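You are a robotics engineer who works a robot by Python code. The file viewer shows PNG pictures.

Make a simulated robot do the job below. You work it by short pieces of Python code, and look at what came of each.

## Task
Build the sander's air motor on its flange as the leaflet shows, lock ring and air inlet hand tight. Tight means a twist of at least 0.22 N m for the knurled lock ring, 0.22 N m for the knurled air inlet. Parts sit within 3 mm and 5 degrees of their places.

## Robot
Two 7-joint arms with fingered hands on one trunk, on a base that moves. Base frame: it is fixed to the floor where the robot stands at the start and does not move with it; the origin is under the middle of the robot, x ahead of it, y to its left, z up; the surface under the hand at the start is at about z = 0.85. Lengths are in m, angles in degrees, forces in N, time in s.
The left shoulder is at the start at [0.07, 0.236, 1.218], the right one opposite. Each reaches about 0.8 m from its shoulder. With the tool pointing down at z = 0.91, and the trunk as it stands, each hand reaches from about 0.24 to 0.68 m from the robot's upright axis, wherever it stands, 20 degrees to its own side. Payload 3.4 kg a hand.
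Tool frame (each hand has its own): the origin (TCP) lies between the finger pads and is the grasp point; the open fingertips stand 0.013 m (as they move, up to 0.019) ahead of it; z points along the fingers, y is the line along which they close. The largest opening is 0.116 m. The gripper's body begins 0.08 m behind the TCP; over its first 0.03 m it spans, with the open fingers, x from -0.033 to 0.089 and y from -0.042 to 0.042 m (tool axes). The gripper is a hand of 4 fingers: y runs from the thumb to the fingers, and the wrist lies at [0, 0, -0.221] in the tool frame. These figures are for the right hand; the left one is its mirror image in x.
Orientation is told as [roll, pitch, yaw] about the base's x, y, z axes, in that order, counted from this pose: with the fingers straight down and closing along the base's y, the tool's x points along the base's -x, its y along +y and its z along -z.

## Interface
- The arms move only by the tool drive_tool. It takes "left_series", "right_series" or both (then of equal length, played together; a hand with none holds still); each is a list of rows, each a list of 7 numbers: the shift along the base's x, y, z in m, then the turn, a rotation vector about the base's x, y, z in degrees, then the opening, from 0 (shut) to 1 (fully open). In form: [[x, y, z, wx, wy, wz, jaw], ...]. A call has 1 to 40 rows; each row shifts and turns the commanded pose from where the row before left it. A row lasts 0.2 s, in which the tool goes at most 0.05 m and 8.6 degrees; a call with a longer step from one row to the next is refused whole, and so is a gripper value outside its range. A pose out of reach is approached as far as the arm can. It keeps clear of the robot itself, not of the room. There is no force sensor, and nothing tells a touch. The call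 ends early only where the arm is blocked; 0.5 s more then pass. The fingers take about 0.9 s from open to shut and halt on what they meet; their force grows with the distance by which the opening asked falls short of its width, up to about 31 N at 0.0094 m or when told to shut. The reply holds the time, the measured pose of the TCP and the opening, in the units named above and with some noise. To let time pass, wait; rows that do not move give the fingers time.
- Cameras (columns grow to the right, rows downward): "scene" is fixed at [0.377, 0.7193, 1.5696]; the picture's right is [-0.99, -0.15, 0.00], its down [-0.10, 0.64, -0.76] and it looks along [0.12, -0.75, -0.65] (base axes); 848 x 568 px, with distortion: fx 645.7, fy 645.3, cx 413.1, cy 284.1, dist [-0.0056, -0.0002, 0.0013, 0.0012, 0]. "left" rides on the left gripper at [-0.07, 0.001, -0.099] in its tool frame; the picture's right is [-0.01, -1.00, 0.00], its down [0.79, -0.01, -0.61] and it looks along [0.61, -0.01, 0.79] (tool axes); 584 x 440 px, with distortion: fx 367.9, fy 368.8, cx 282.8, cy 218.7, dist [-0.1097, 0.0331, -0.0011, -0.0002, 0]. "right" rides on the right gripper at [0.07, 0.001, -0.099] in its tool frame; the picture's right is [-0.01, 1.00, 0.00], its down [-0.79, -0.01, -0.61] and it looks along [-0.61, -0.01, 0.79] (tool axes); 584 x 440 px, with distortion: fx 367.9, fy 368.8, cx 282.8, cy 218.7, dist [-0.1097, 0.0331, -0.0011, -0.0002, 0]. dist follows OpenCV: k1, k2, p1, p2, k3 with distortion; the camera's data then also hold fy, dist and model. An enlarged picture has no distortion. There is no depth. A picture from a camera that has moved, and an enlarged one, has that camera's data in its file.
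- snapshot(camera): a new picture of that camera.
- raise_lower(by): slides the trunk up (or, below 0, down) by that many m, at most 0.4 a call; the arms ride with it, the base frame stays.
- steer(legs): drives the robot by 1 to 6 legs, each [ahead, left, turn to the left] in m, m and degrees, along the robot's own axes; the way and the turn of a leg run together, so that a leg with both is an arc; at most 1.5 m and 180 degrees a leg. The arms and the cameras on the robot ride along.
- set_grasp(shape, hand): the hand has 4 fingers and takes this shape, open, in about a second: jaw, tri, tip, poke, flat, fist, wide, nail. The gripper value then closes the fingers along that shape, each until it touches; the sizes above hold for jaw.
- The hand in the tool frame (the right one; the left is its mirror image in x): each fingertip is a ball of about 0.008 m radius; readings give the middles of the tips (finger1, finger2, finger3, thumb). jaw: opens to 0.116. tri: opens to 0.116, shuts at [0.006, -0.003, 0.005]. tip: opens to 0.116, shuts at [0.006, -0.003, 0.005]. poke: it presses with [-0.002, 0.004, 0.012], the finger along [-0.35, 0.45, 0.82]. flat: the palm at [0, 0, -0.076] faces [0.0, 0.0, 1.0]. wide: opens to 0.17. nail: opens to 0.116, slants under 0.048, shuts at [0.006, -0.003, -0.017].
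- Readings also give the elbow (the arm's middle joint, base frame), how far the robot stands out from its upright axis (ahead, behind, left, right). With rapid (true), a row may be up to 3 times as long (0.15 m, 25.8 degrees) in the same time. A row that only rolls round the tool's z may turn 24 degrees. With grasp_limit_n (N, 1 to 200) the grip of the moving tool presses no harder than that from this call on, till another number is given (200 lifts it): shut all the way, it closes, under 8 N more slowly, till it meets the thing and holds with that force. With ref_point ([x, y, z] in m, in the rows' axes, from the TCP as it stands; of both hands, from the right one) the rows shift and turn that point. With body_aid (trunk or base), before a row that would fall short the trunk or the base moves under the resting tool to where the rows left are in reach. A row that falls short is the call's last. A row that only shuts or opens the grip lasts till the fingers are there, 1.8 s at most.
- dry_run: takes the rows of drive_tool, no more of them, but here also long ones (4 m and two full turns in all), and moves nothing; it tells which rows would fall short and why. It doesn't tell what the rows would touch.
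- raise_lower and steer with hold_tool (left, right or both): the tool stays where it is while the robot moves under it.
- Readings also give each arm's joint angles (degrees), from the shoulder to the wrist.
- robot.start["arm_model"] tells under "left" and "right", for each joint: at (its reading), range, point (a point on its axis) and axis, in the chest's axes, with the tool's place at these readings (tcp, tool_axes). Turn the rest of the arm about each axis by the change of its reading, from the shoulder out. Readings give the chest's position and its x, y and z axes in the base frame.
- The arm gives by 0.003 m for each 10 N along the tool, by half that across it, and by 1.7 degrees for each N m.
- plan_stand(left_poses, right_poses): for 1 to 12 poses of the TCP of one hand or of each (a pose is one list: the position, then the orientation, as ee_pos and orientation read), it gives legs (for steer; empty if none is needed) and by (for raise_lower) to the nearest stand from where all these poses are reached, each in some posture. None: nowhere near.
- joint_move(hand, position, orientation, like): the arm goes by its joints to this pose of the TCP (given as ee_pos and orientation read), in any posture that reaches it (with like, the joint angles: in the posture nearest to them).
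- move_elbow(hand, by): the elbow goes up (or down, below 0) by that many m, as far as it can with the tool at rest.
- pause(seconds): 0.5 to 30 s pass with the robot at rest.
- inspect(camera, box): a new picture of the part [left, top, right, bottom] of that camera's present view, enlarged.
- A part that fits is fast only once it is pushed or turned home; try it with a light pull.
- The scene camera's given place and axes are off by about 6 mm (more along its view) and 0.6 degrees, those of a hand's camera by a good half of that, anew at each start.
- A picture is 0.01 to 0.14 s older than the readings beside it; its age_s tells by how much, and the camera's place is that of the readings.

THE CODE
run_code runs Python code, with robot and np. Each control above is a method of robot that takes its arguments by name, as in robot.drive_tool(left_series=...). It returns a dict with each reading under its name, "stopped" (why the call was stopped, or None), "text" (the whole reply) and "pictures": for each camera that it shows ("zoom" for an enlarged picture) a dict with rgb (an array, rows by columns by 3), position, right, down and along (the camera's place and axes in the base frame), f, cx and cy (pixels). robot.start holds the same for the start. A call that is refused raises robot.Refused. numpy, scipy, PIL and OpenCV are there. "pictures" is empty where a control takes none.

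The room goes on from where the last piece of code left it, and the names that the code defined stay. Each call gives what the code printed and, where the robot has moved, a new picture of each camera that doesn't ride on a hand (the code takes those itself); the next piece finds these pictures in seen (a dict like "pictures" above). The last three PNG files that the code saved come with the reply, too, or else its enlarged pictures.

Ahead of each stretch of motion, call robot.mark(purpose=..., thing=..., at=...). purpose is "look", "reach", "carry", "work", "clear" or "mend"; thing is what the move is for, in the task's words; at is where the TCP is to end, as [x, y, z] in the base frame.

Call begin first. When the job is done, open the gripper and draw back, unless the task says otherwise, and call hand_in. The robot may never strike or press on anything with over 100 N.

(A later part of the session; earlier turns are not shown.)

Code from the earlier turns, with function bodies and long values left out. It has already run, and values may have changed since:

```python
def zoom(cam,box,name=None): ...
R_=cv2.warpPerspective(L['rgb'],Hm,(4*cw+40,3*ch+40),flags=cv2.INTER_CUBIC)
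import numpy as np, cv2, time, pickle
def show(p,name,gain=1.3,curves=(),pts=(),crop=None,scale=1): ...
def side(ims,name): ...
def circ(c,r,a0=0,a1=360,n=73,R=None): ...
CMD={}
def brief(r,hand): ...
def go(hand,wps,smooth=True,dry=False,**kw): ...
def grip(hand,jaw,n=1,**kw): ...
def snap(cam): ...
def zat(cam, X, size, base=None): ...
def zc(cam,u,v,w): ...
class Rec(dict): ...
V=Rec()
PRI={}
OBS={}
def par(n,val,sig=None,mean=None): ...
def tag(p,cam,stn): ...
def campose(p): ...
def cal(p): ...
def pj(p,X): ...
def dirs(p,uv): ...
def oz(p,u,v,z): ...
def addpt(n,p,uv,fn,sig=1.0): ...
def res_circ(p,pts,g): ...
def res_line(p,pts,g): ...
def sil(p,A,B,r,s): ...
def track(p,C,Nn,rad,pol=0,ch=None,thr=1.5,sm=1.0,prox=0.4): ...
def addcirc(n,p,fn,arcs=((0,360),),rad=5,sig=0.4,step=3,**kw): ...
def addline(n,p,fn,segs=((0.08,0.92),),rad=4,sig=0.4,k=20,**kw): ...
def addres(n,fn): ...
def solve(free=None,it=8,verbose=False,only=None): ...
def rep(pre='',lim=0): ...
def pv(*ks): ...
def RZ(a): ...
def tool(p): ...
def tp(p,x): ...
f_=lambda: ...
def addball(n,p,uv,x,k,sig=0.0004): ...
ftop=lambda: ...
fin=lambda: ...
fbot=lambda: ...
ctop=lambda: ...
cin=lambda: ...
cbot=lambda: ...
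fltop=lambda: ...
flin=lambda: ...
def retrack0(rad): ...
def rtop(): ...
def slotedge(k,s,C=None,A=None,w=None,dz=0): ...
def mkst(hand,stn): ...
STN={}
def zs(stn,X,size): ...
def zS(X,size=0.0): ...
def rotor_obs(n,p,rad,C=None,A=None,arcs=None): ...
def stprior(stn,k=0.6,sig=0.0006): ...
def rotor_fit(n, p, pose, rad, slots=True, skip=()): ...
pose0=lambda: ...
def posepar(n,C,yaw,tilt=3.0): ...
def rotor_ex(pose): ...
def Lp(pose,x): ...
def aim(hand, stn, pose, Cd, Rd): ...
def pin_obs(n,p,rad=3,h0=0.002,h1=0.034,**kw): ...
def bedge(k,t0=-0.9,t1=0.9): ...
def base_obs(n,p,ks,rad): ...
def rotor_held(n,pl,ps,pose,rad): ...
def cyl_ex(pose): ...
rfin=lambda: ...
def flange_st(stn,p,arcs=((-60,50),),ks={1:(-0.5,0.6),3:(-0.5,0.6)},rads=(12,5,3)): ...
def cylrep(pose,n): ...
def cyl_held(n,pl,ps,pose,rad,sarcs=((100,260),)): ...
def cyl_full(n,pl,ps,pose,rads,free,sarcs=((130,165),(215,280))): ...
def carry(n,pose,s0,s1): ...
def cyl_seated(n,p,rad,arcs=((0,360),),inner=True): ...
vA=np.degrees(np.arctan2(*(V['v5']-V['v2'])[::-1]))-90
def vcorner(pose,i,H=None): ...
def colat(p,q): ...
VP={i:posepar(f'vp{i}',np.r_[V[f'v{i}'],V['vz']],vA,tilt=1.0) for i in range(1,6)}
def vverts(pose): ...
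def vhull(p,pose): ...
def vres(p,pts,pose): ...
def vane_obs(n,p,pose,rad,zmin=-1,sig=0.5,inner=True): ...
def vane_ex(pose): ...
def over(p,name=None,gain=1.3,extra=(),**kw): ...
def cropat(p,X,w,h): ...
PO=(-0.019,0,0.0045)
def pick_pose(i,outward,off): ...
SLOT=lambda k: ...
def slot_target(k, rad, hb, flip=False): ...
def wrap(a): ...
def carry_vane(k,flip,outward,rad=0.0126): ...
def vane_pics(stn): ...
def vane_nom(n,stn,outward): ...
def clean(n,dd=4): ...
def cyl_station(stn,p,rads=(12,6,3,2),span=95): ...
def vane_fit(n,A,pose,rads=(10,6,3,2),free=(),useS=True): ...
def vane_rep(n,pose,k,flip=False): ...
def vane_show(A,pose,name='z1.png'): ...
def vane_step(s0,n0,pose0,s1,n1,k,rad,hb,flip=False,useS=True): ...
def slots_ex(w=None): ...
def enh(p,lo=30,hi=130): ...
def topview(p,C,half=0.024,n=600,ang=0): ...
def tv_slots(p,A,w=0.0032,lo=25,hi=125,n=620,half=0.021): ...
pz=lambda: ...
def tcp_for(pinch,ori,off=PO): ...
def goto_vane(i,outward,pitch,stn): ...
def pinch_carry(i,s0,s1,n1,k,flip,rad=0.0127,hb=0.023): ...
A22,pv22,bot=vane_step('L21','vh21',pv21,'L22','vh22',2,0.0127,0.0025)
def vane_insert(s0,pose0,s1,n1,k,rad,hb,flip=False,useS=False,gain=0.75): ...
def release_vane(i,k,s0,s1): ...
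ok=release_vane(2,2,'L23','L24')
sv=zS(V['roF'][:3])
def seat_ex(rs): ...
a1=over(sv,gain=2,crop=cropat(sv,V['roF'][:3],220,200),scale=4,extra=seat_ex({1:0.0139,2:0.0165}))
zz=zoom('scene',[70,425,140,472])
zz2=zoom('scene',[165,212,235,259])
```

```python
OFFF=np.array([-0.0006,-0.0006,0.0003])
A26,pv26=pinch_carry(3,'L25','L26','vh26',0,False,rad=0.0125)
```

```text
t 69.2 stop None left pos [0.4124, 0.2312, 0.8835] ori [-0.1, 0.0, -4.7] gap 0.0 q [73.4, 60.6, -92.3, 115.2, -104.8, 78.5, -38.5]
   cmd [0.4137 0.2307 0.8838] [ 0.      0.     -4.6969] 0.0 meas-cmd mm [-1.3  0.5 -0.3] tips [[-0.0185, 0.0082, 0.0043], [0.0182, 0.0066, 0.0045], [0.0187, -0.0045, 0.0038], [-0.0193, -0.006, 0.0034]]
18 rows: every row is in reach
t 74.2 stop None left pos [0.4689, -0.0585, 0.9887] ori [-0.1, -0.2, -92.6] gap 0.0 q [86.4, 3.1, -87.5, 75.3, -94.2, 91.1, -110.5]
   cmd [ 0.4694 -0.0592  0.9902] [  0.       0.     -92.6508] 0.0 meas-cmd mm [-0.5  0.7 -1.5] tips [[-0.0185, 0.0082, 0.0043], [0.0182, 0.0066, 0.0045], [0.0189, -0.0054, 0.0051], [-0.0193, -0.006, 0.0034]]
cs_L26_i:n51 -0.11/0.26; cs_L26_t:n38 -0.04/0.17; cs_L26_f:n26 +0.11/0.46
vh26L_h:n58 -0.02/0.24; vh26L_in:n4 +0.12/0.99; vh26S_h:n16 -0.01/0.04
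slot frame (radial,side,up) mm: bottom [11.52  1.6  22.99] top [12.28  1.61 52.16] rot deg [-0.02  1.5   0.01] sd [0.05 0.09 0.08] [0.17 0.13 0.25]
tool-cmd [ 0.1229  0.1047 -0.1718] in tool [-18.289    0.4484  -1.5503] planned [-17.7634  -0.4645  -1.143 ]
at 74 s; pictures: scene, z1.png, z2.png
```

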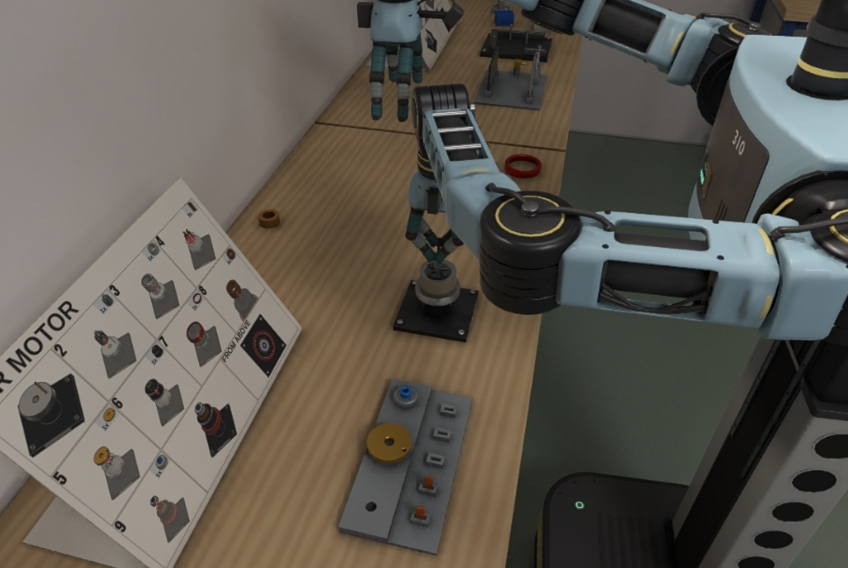

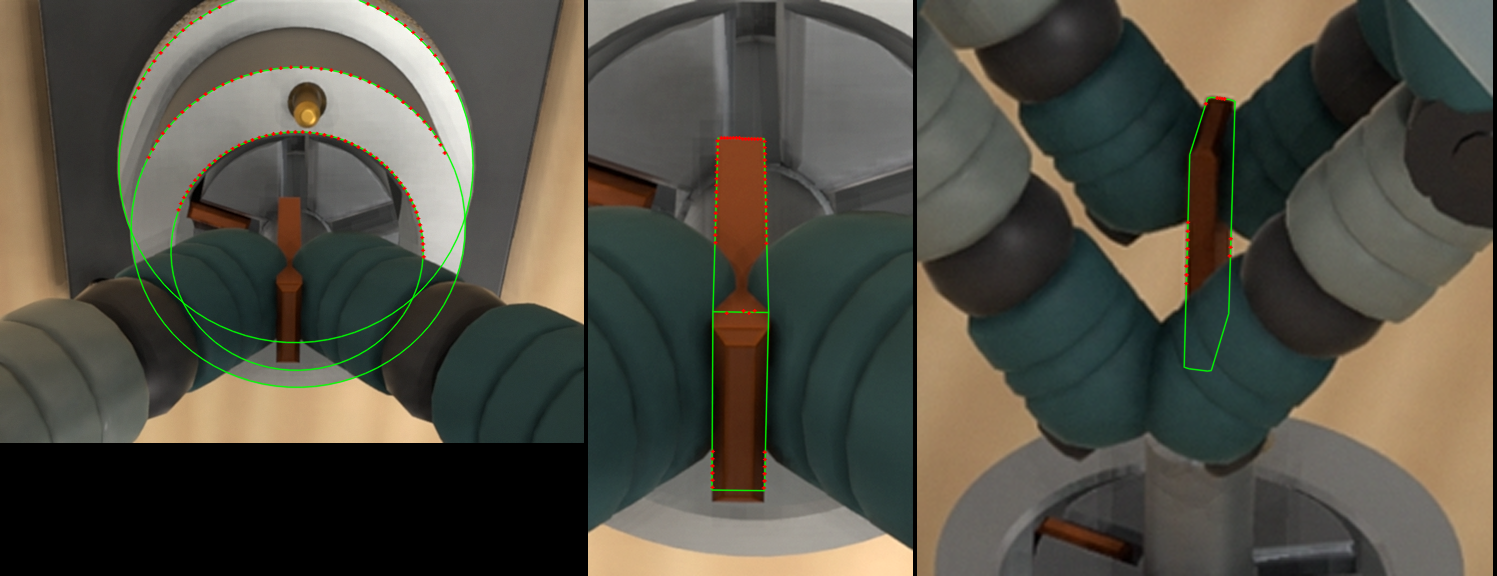

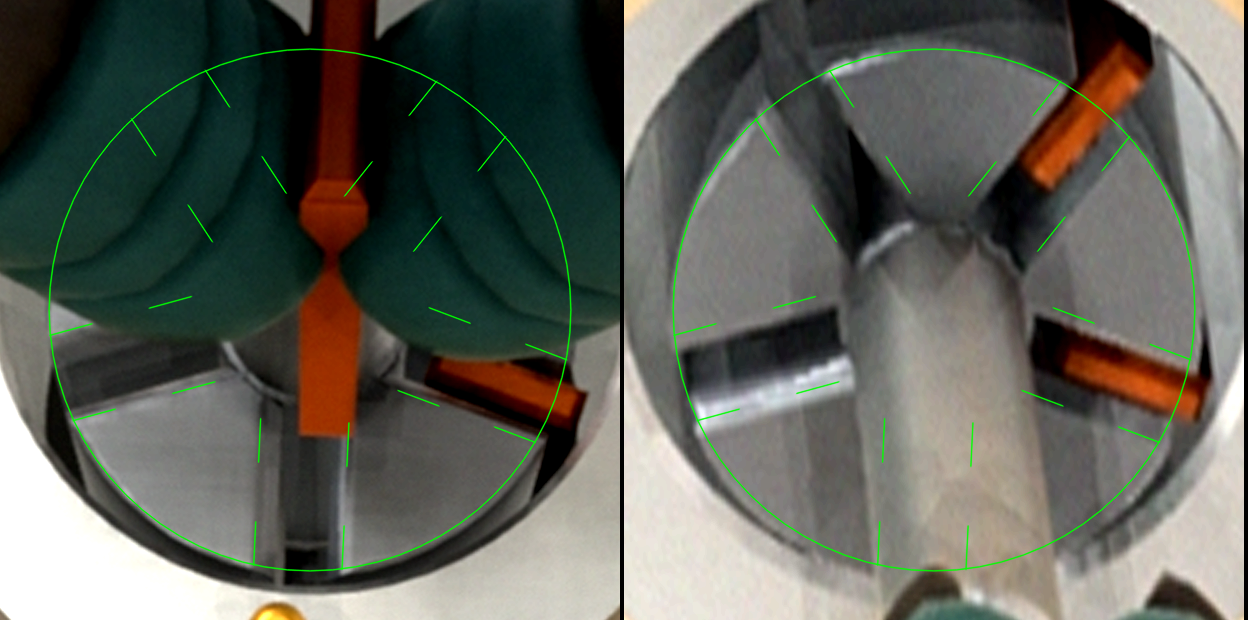

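```python
Q=RZ(np.radians(SLOT(0))); V['vh26'][:3]+=Q@[-0.0008,0,0]; V['vh26'][3:5]=0
for rad in(5,3,2):
    vane_obs('vh26L',A26['v'],pv26,rad*1.3); vane_obs('vh26S',A26['S'],pv26,rad); solve(free=['vh26'])
rep('vh26'); vane_rep('vh26',pv26,0)
side([over(A26['v'],gain=1.5,crop=(220,80,370,420),scale=2.6),show(A26['v'],None,1.5,crop=(220,80,370,420),scale=2.6),over(A26['S'],crop=cropat(A26['S'],pv26()[0]-[0,0,0.012],110,150),gain=2,scale=5.5)],'z1.png')
```

```text
vh26L_h:n75 -0.01/0.17; vh26L_in:n6 -0.22/0.22; vh26S_h:n18 +0.01/0.09
slot frame (radial,side,up) mm: bottom [11.71  1.58 23.32] top [11.62  1.6  52.5 ] rot deg [-0.03 -0.18  0.14] sd [0.02 0.04 0.06] [0.08 0.12 0.24]
at 74 s; pictures: z1.png
```

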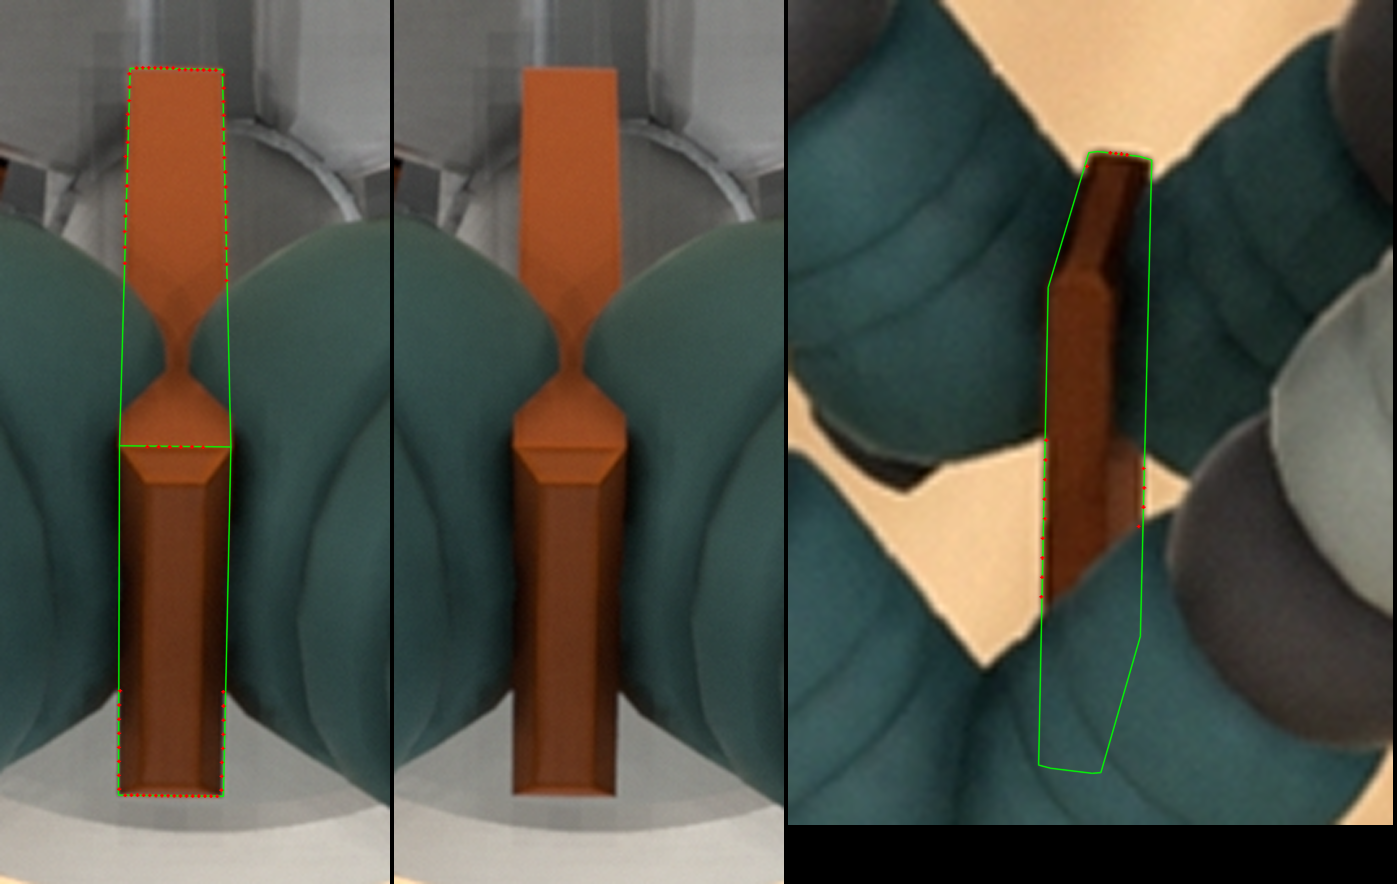

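```python
def vane_step(s0,n0,pose0,s1,n1,k,rad,hb,flip=False,useS=True,gain=0.8):
    C,R=slot_target(k,rad,hb,flip); C0,R0_=pose0(); b0=C0+R0_@[0,0,-V['vd'][2]]; Q=RZ(np.radians(SLOT(k))); C+=Q[:,1]*(1-gain)*((b0-C)@Q[:,1])
    Xc,oc=aim('left',s0,pose0,C,R); p0=CMD['left'][0]; dz=p0[2]-Xc[2]
    r=go('left',[(Xc+[0,0,dz*0.75],oc,0,0.005),(Xc,oc,0,0.008)])
    b=mkst('left',s1); stprior(s1,0.7,0.001); A=vane_pics(s1); cyl_station(s1,A['cy'])
    pose=carry(n1,pose0,s0,s1); Xa=V[n1].copy(); vane_fit(n1,A,pose,rads=(4,3,2),free=['st_'+s1],useS=useS); print('moved in hand mm',(V[n1][:3]-Xa[:3])*1e3)
    rep('cs_'+s1); rep(n1); bot=vane_rep(n1,pose,k,flip); print('tool-cmd',(tool(b)[0]-STN[s1]['cmd'][0])*1e3); vane_show(A,pose)
    return A,pose,bot
A27,pv27,bot=vane_step('L26','vh26',pv26,'L27','vh27',0,0.01265,0.0028)
```

```text
t 75.7 stop None left pos [0.469, -0.0603, 0.9704] ori [-0.1, -0.1, -92.5] gap 0.0 q [84.7, 2.8, -89.0, 74.9, -95.4, 89.2, -110.5]
   cmd [ 0.4681 -0.0602  0.9698] [  0.0286   0.1754 -92.7905] 0.0 meas-cmd mm [ 0.9 -0.1  0.6] tips [[-0.0185, 0.0082, 0.0043], [0.0182, 0.0066, 0.0045], [0.0189, -0.0051, 0.0038], [-0.0193, -0.006, 0.0034]]
moved in hand mm [ 0.0044 -0.1368  0.2984]
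cs_L27_i:n36 -0.09/0.19; cs_L27_t:n37 +0.01/0.18; cs_L27_f:n21 +0.04/0.46
vh27L_h:n75 -0.04/0.13; vh27L_in:n6 -0.66/0.66; vh27S_h:n14 -0.23/0.23
slot frame (radial,side,up) mm: bottom [12.64  1.17  3.66] top [12.67  1.23 32.84] rot deg [-0.11  0.05 -0.01] sd [0.05 0.06 0.07] [0.11 0.15 0.31]
tool-cmd [0.9732 0.1321 0.509 ]
at 76 s; pictures: scene, z1.png
```

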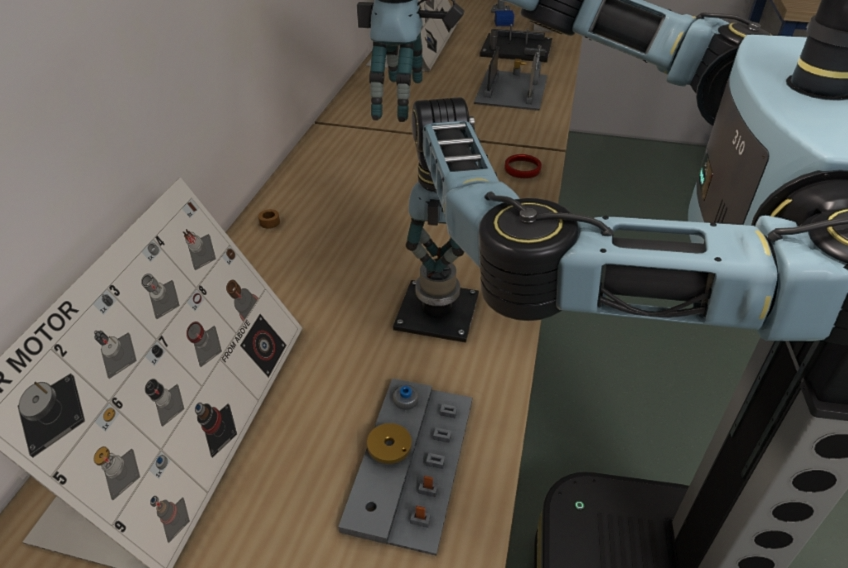

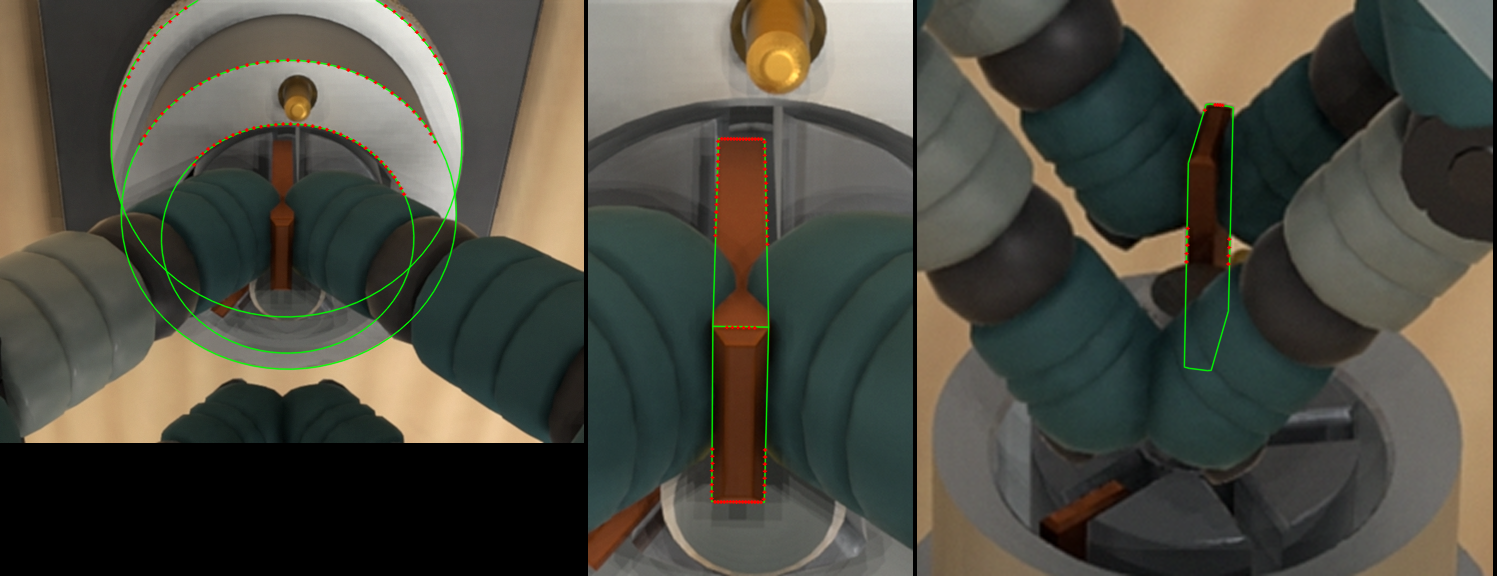

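```python
C,R=pv27(); p=zs('L27',C+R@[0.003,0,-0.03],0.0)
side([show(enh(p,30,170),None,1,curves=[pj(p,e) for e in slots_ex(0.002)+[circ(V['roF'][:3]+[0,0,0.0205],0.005)]],crop=(100,60,480,443),scale=2.2),show(enh(A26['v'],30,170),None,1,curves=[pj(A26['v'],e) for e in slots_ex(0.002)],crop=(100,0,500,300),scale=2.5)],'z1.png')
```

```text
at 76 s; pictures: z1.png
```

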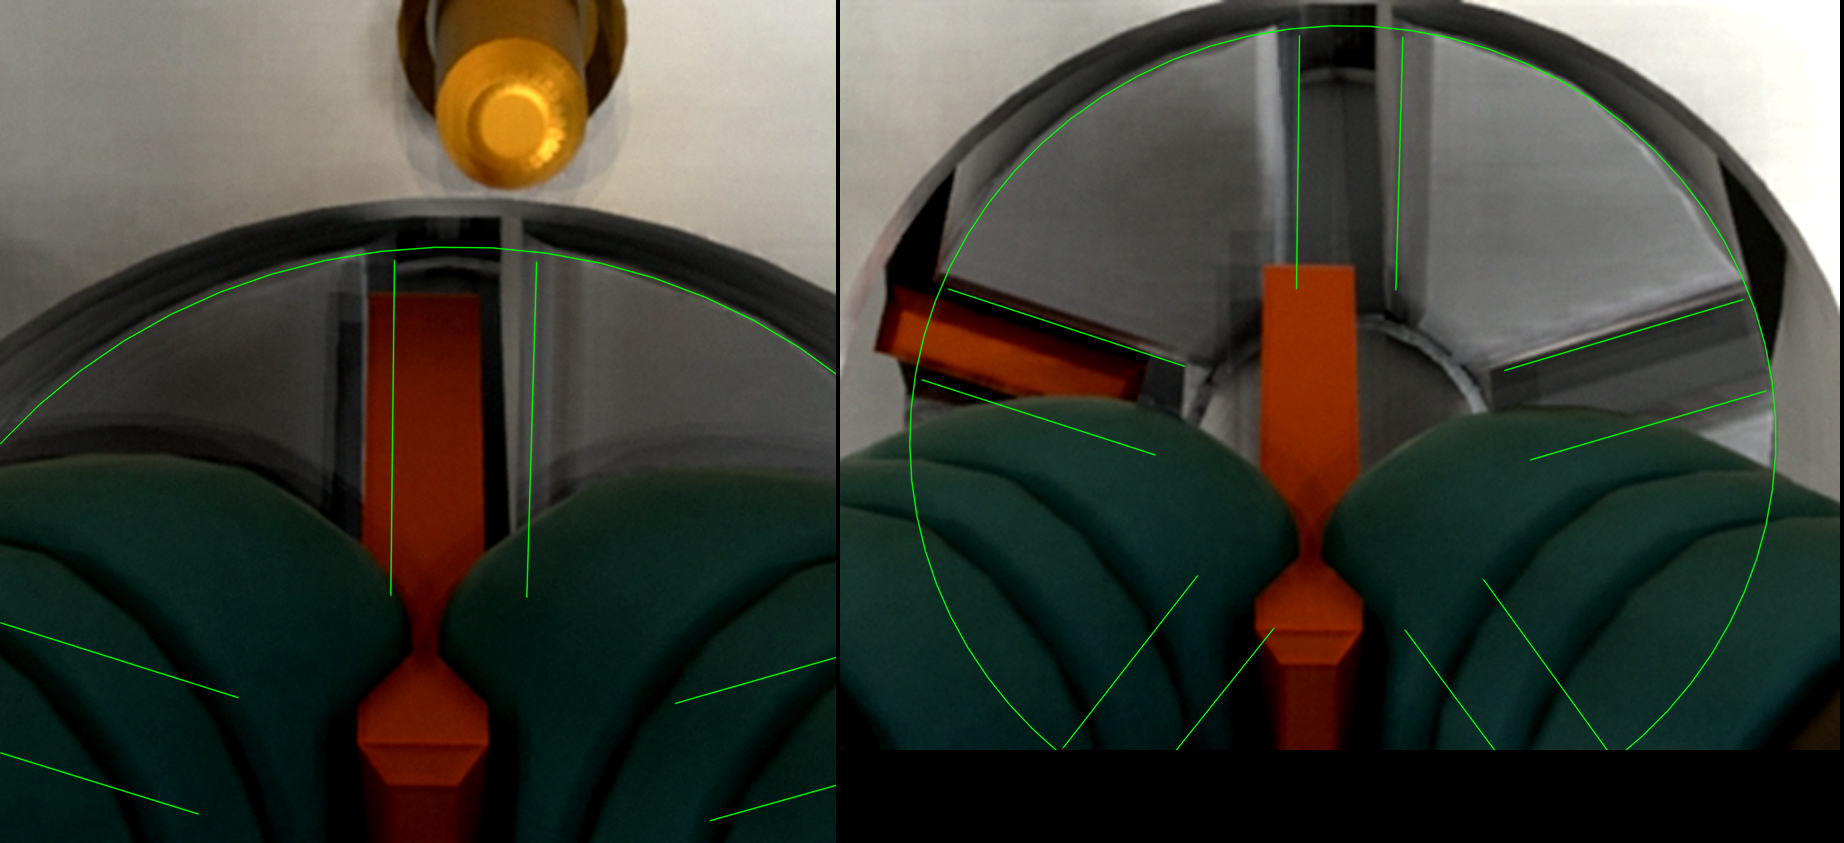

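```python
A28,pv28,bot,mv=vane_insert('L27',pv27,'L28','vh28',0,0.01265,-0.0105,gain=0.6)
```

```text
t 77.7 stop None left pos [0.4667, -0.0607, 0.9553] ori [-0.1, -0.2, -92.5] gap 0.0 q [83.4, 2.7, -90.0, 74.6, -96.4, 87.8, -110.5]
   cmd [ 0.4674 -0.0601  0.9556] [  0.1419   0.1229 -92.7782] 0.0 meas-cmd mm [-0.7 -0.6 -0.3] tips [[-0.0185, 0.0082, 0.0043], [0.0182, 0.0066, 0.0045], [0.0189, -0.0051, 0.0038], [-0.0193, -0.006, 0.0034]]
moved in hand mm [ 0.0463  0.1065 -0.2673]
slot frame (radial,side,up) mm: bottom [12.08 -1.26 -8.34] top [11.96 -1.18 20.83] rot deg [-0.16 -0.24  0.3 ] sd [0.04 0.27 0.52] [0.83 0.37 0.56]
tool-cmd [-0.6733  0.7913  2.927 ]
at 78 s; pictures: scene, z1.png
```

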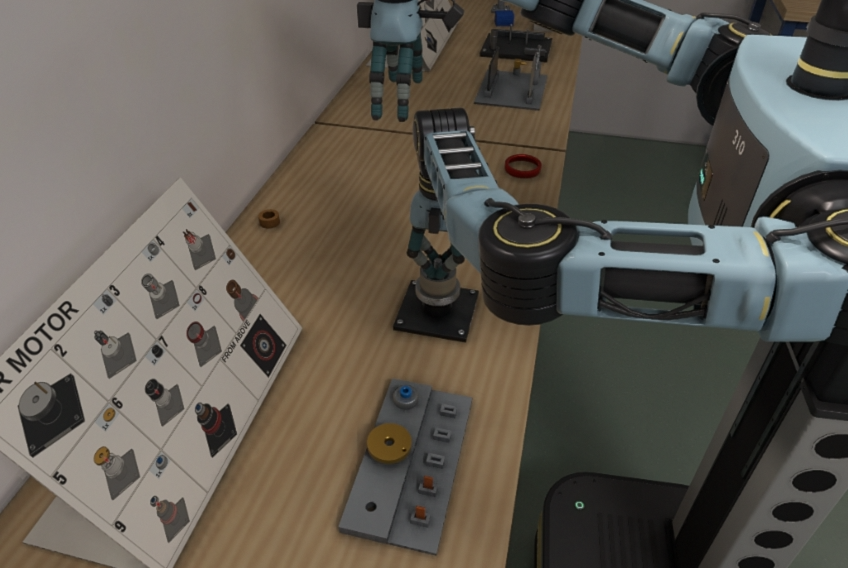

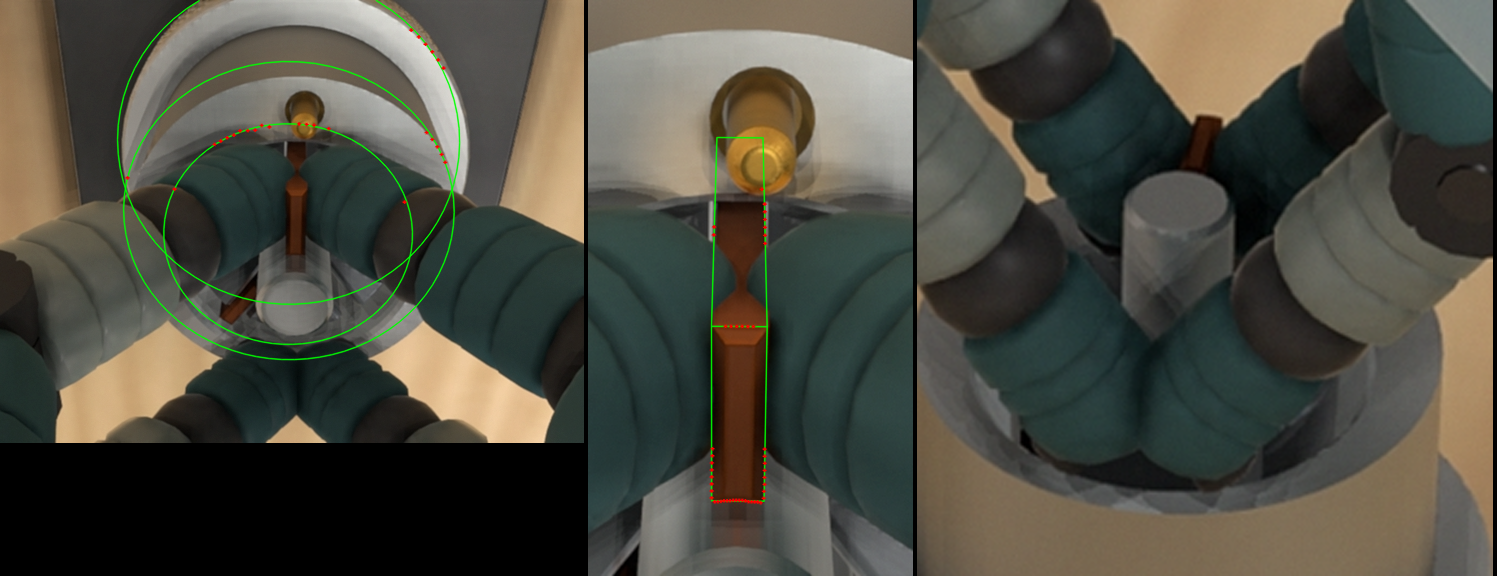

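```python
for k in [k for k in OBS if k.startswith('cs_L28') or k.startswith('vh28')]: OBS.pop(k)
V['st_L28'][:]=PRI['st_L28'][0]
ok=release_vane(3,0,'L28','L29')
if ok: e=goto_vane(4,-1,0,'L30')
```

```text
t 78.6 stop None left pos [0.4666, -0.0608, 0.9552] ori [-0.1, -0.2, -92.6] gap 0.0101 q [83.4, 2.7, -90.0, 74.6, -96.4, 87.8, -110.5]
   cmd [ 0.4674 -0.0601  0.9556] [  0.1419   0.1229 -92.7782] 0.09 meas-cmd mm [-0.8 -0.7 -0.4] tips [[-0.0192, 0.0127, 0.0038], [0.0196, 0.0131, 0.0047], [0.0183, -0.0132, 0.0046], [-0.0194, -0.0131, 0.0036]]
colour where the top was [64.0306 56.2036 51.5749] in slot [58.5669 31.8222 18.4473]
19 rows: every row is in reach
t 82.9 stop None left pos [0.4152, 0.2754, 0.883] ori [-0.2, -0.1, -4.7] gap 0.0151 q [70.8, 67.3, -89.9, 114.2, -104.3, 76.9, -46.1]
   cmd [0.4143 0.273  0.8837] [ 0.      0.     -4.6969] 0.13 meas-cmd mm [ 0.9  2.4 -0.7] tips [[-0.0186, 0.0154, 0.0053], [0.0188, 0.0148, 0.0045], [0.0194, -0.0153, 0.005], [-0.0192, -0.0163, 0.0043]]
pinch point in vane frame mm [-0.3408  2.1377 -5.206 ] true-cmd [ 0.928   2.3559 -0.7552]
at 83 s; pictures: scene, z2.png, z1.png
```

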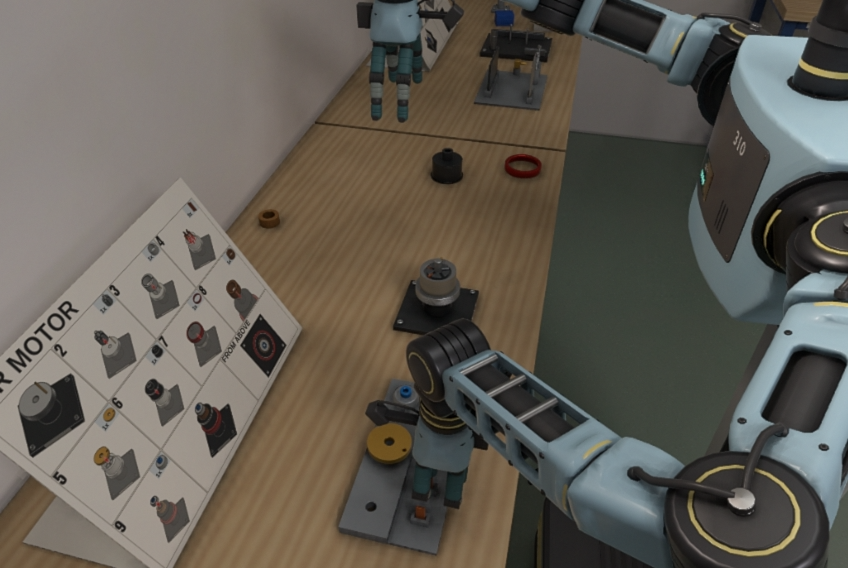

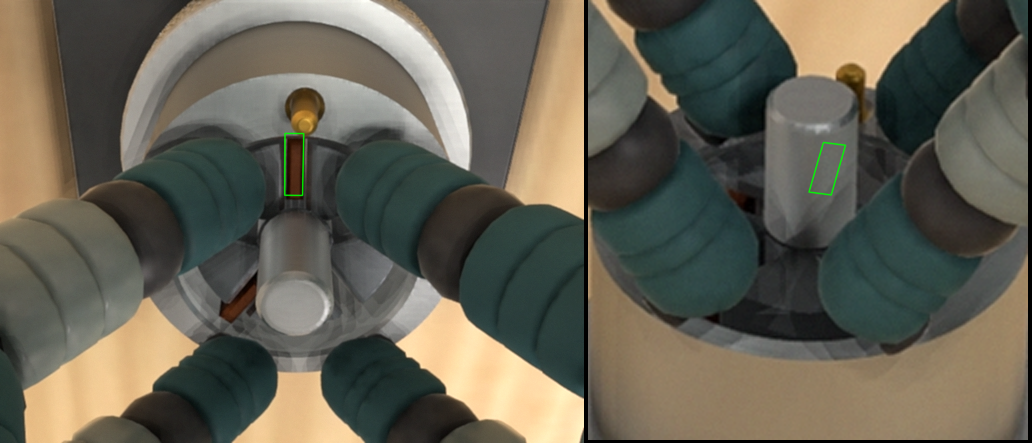

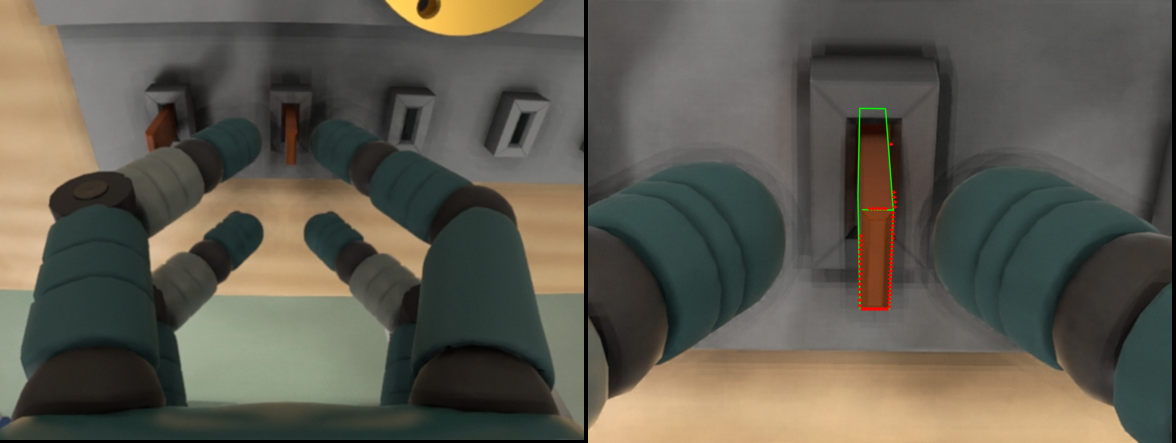

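```python
def recheck(i,stn):
    C,R=VP[i](); b=mkst('left',stn); stprior(stn,0.7,0.001); p=zs(stn,C-[0,0,0.008],0.06)
    for rad in(14,6,3):
        vane_obs('vg'+stn,p,VP[i],rad,zmin=0.866); solve(free=['st_'+stn])
    e=R.T@(tp(b,PO)-C); print('pinch point in vane frame mm',e*1e3,'true-cmd',(tool(b)[0]-STN[stn]['cmd'][0])*1e3); return e
go('left',[(CMD['left'][0]+RZ(np.radians(vA))@[-0.0009,-0.0016,0],None,0.10,0.002)],smooth=False)
e=recheck(4,'L31')
if abs(e[1])<0.0012 and e[0]<-0.0004: A32,pv32=pinch_carry(4,'L31','L32','vh32',4,True,rad=0.0128)
```

```text
t 84.3 stop None left pos [0.4126, 0.2721, 0.8836] ori [-0.2, -0.1, -4.7] gap 0.0105 q [70.8, 67.1, -89.9, 114.5, -104.5, 76.9, -45.6]
   cmd [0.4133 0.2715 0.8837] [ 0.      0.     -4.6969] 0.1 meas-cmd mm [-0.7  0.6 -0.1] tips [[-0.0189, 0.0146, 0.005], [0.0186, 0.0132, 0.005], [0.0192, -0.0147, 0.0041], [-0.0189, -0.0141, 0.0051]]
pinch point in vane frame mm [-1.5397 -0.4791 -5.5716] true-cmd [ 0.5427  1.3844 -1.1084]
t 85.4 stop None left pos [0.4138, 0.2717, 0.8827] ori [-0.2, -0.1, -4.7] gap 0.0 q [70.7, 66.9, -89.9, 114.5, -104.5, 76.9, -45.5]
   cmd [0.4133 0.2715 0.8837] [ 0.      0.     -4.6969] 0.0 meas-cmd mm [ 0.5  0.2 -1. ] tips [[-0.0192, 0.0072, 0.0035], [0.0193, 0.0061, 0.0042], [0.0194, -0.0058, 0.0034], [-0.0189, -0.0069, 0.0046]]
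15 rows: every row is in reach
t 89.6 stop None left pos [0.4356, -0.0726, 0.9897] ori [0.2, -0.1, 15.2] gap 0.0 q [85.5, 2.5, -86.1, 81.5, -95.3, 93.0, 4.0]
   cmd [ 0.4365 -0.0733  0.99  ] [ 0.      0.     15.4106] 0.0 meas-cmd mm [-0.9  0.7 -0.3] tips [[-0.0189, 0.008, 0.0042], [0.0193, 0.0061, 0.0042], [0.0194, -0.0058, 0.0034], [-0.0189, -0.0069, 0.0046]]
cs_L32_i:n47 +0.05/0.13; cs_L32_h:n18 +0.00/0.06
vh32L_h:n74 -0.09/0.11; vh32L_in:n6 -0.31/0.31; vh32S_h:n44 -0.01/0.10
slot frame (radial,side,up) mm: bottom [12.83  0.   24.15] top [12.61 -0.32 53.32] rot deg [ 0.64 -0.42 -0.1 ] sd [0.05 0.08 0.07] [0.12 0.09 0.3 ]
tool-cmd [-0.9045 -0.7278 -0.1164] in tool [-21.0664   0.3654  -2.8698] planned [-20.5443  -0.0324  -1.3713]
at 90 s; pictures: scene, z1.png, z2.png
```

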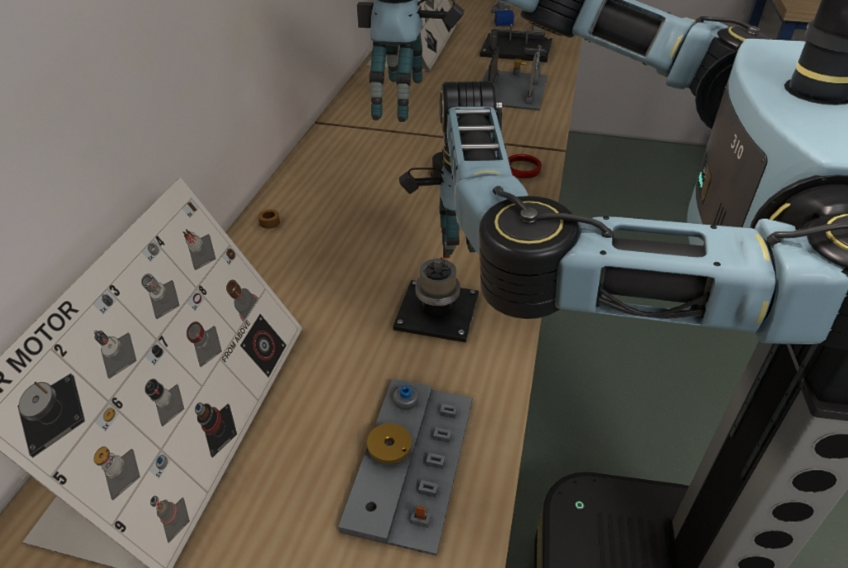

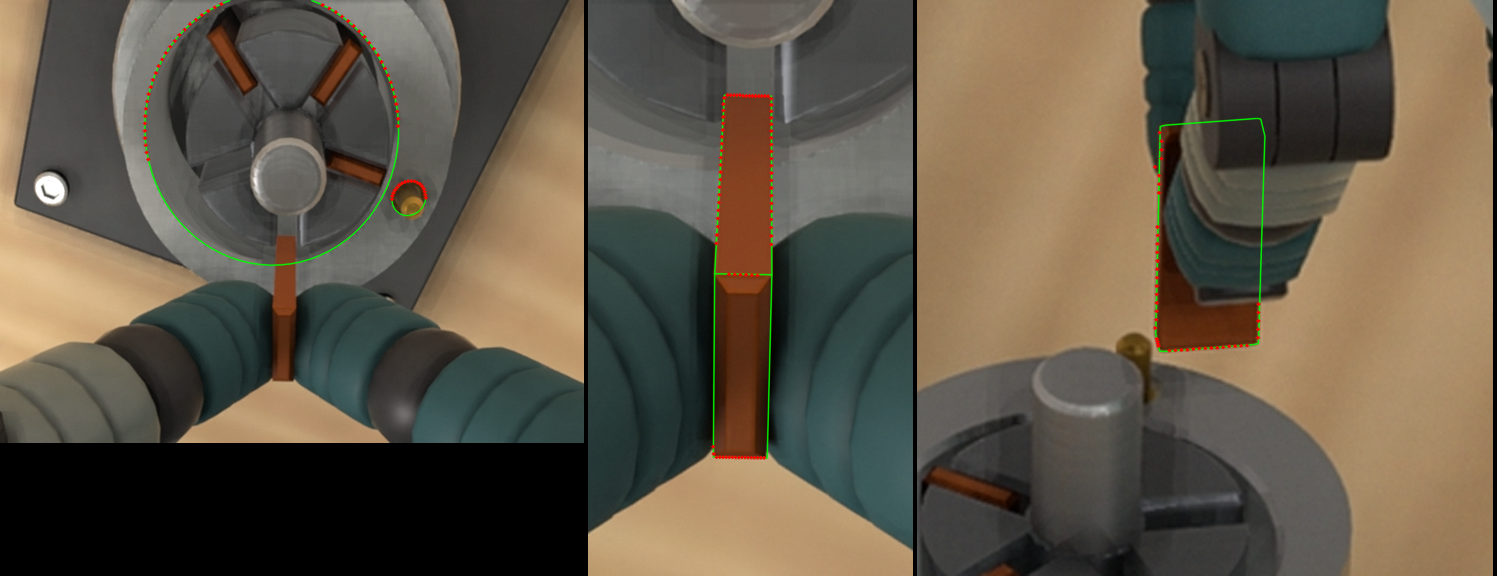

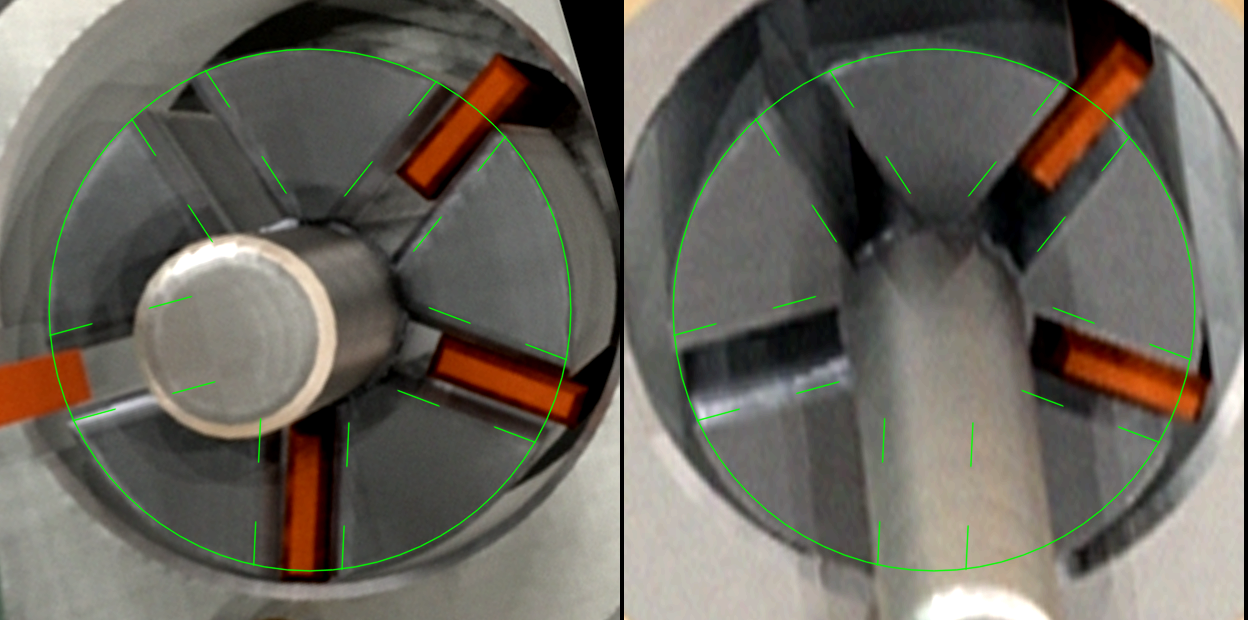

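```python
A33,pv33,bot=vane_step('L32','vh32',pv32,'L33','vh33',4,0.0128,0.003,flip=True)
```

```text
t 91.2 stop None left pos [0.4376, -0.0734, 0.9687] ori [0.5, -0.5, 15.7] gap 0.0001 q [83.9, 2.0, -88.0, 80.7, -97.0, 91.3, 4.3]
   cmd [ 0.4365 -0.0736  0.9687] [ 0.6404 -0.4257 15.512 ] 0.0 meas-cmd mm [1.1 0.2 0. ] tips [[-0.0189, 0.008, 0.0042], [0.0193, 0.0061, 0.0042], [0.0194, -0.0058, 0.0034], [-0.0189, -0.0069, 0.0046]]
moved in hand mm [-0.2884 -0.0749 -0.557 ]
cs_L33_i:n62 +0.48/0.48; cs_L33_f:n5 -0.51/0.51; cs_L33_h:n18 -0.16/0.20
vh33L_h:n35 +0.06/0.08; vh33L_in:n6 +1.00/1.00; vh33S_h:n39 -0.00/0.19
slot frame (radial,side,up) mm: bottom [12.06 -0.84  3.16] top [12.18 -0.82 32.34] rot deg [-0.02  0.24  0.6 ] sd [0.07 0.07 0.09] [0.2  0.19 0.29]
tool-cmd [-0.2119  0.168   0.5523]
at 91 s; pictures: scene, z1.png
```

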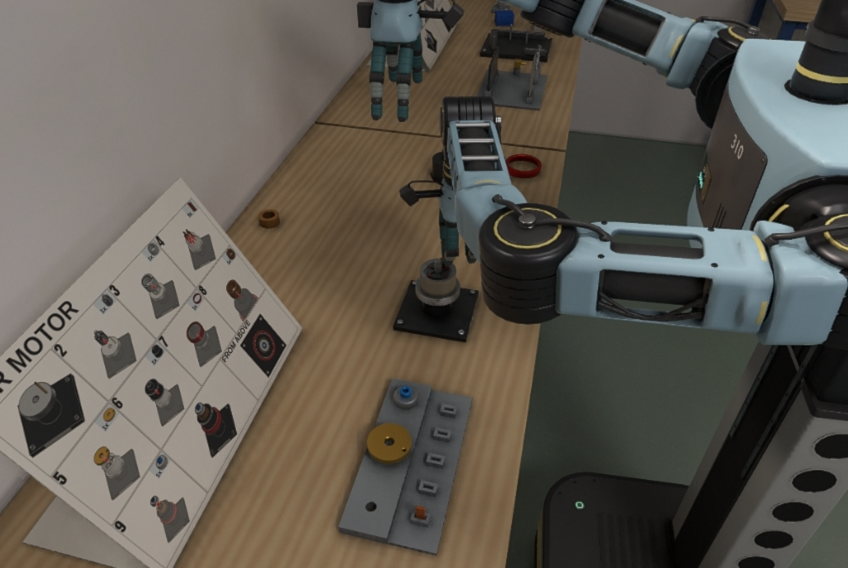

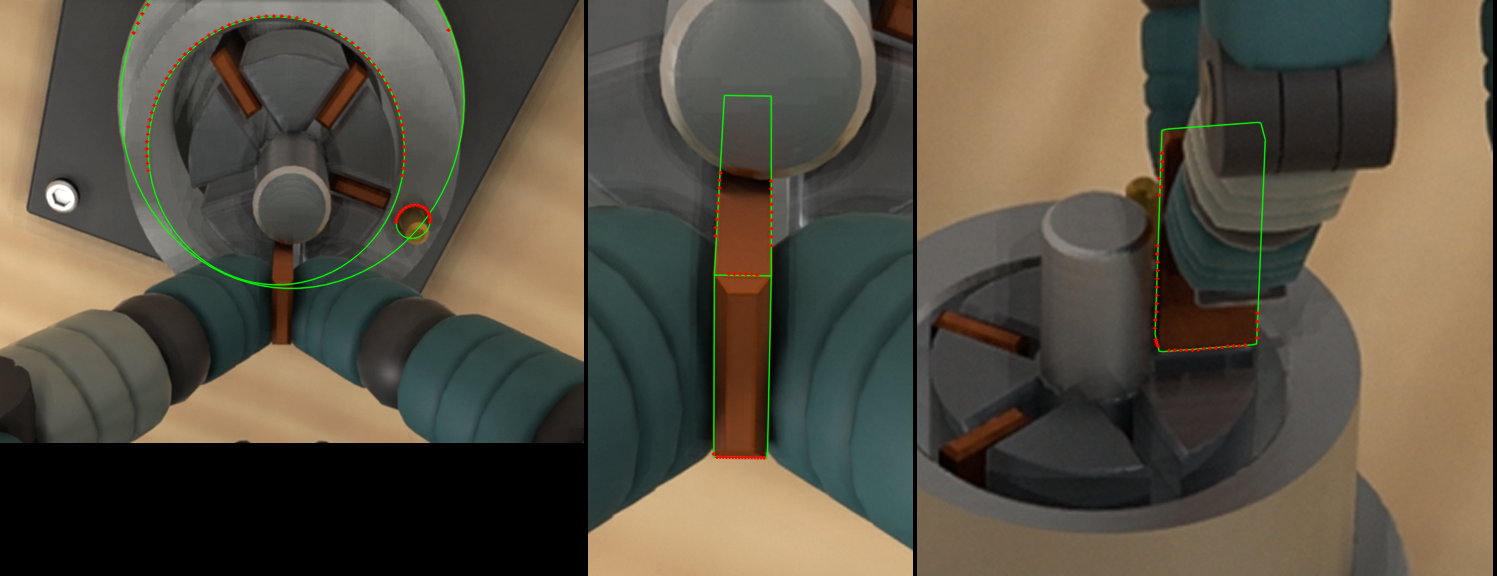

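```python
A34,pv34,bot,mv=vane_insert('L33',pv33,'L34','vh34',4,0.0129,-0.0095,flip=True,gain=0.85)
```

```text
t 93.3 stop None left pos [0.4357, -0.074, 0.9561] ori [0.7, -0.4, 14.8] gap 0.0008 q [82.8, 1.7, -89.1, 80.1, -97.8, 90.1, 3.2]
   cmd [ 0.436  -0.0743  0.9561] [ 0.6163 -0.1862 14.911 ] 0.0 meas-cmd mm [-0.3  0.3 -0. ] tips [[-0.0191, 0.0077, 0.0041], [0.0193, 0.0061, 0.0042], [0.0194, -0.0058, 0.0034], [-0.0189, -0.0069, 0.0046]]
moved in hand mm [-0.0533 -0.0156  0.1218]
slot frame (radial,side,up) mm: bottom [ 12.22   0.18 -11.67] top [11.96  0.35 17.5 ] rot deg [-0.34 -0.52  0.3 ] sd [0.47 0.97 0.85] [2.49 1.37 1.53]
tool-cmd [ 0.7233  0.0765 -1.7933]
at 93 s; pictures: scene, z1.png
```

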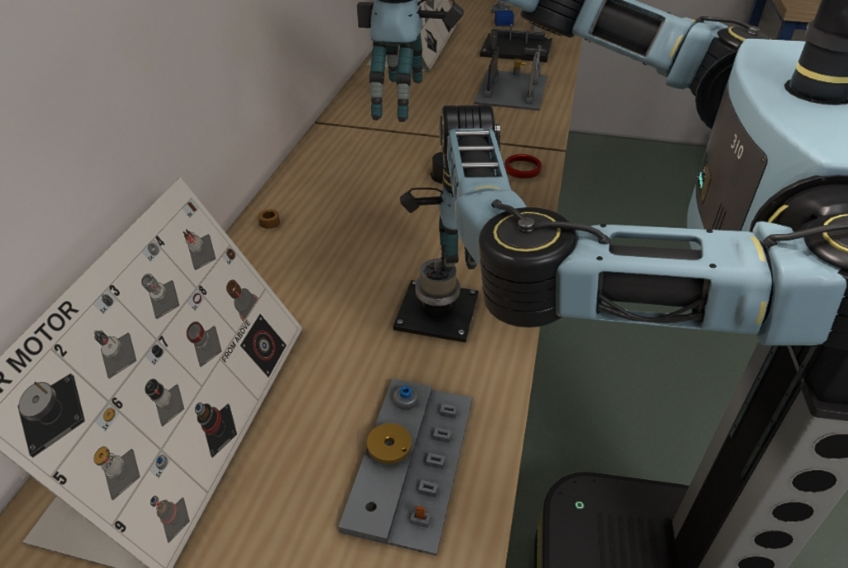

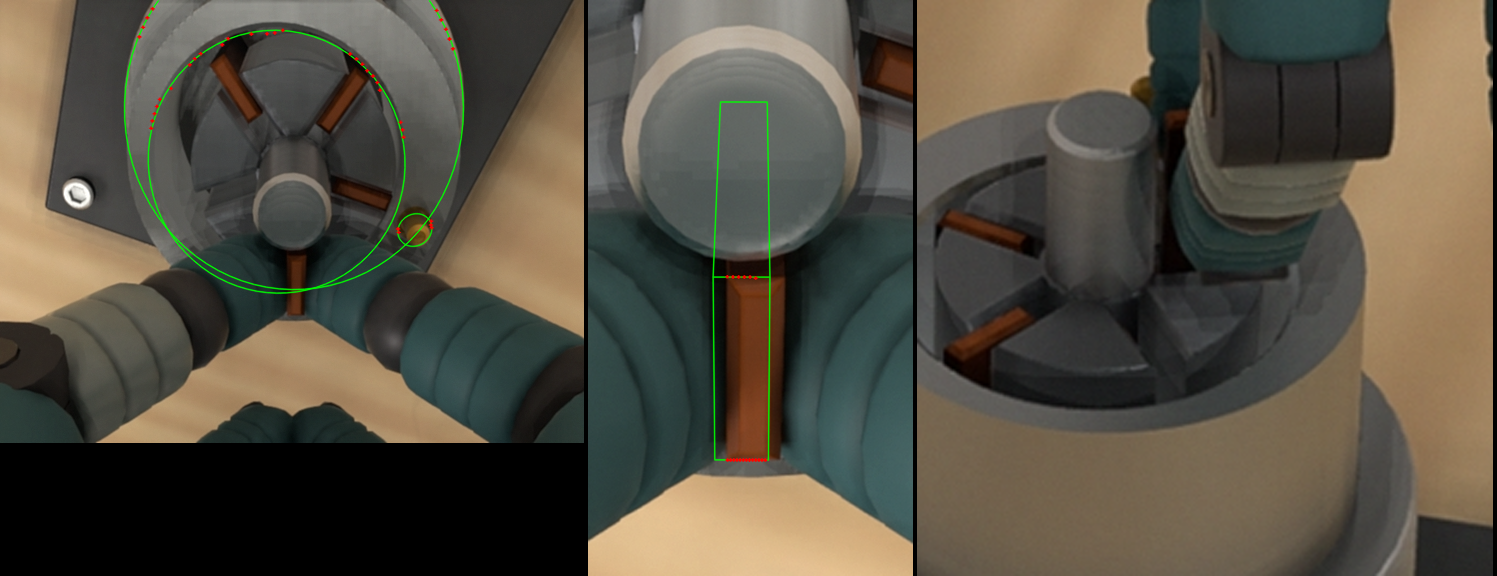

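```python
for k in [k for k in OBS if k.startswith('cs_L34') or k.startswith('vh34')]: OBS.pop(k)
V['st_L34'][:]=PRI['st_L34'][0]
ok=release_vane(4,4,'L34','L35')
OFFT=np.array([0.0002,0.001,-0.0012])
if ok: e=goto_vane(5,1,8,'L36')
```

```text
t 94.6 stop None left pos [0.4357, -0.0741, 0.956] ori [0.8, -0.4, 14.7] gap 0.0113 q [82.8, 1.7, -89.1, 80.1, -97.8, 90.1, 3.1]
   cmd [ 0.436  -0.0743  0.9561] [ 0.6163 -0.1862 14.911 ] 0.09 meas-cmd mm [-0.3  0.2 -0.1] tips [[-0.0192, 0.013, 0.0045], [0.0187, 0.0131, 0.0046], [0.0195, -0.0135, 0.0036], [-0.019, -0.0131, 0.0043]]
colour where the top was [85.2315 87.1006 83.2501] in slot [62.9245 65.0715 62.8201]
17 rows: every row is in reach
t 99.1 stop None left pos [0.421, 0.3139, 0.8855] ori [-0.2, 8.0, -4.8] gap 0.0162 q [71.9, 66.3, -88.0, 104.0, -96.2, 84.1, -56.6]
   cmd [0.4211 0.3141 0.887 ] [ 0.      8.     -4.6969] 0.13 meas-cmd mm [-0.1 -0.2 -1.5] tips [[-0.0195, 0.0154, 0.0044], [0.0189, 0.0154, 0.0034], [0.0198, -0.0145, 0.0047], [-0.0189, -0.0166, 0.0048]]
pinch point in vane frame mm [ 1.8376  0.2489 -4.8435] true-cmd [ 0.5576  1.2253 -1.0321]
at 99 s; pictures: scene, z2.png, z1.png
```

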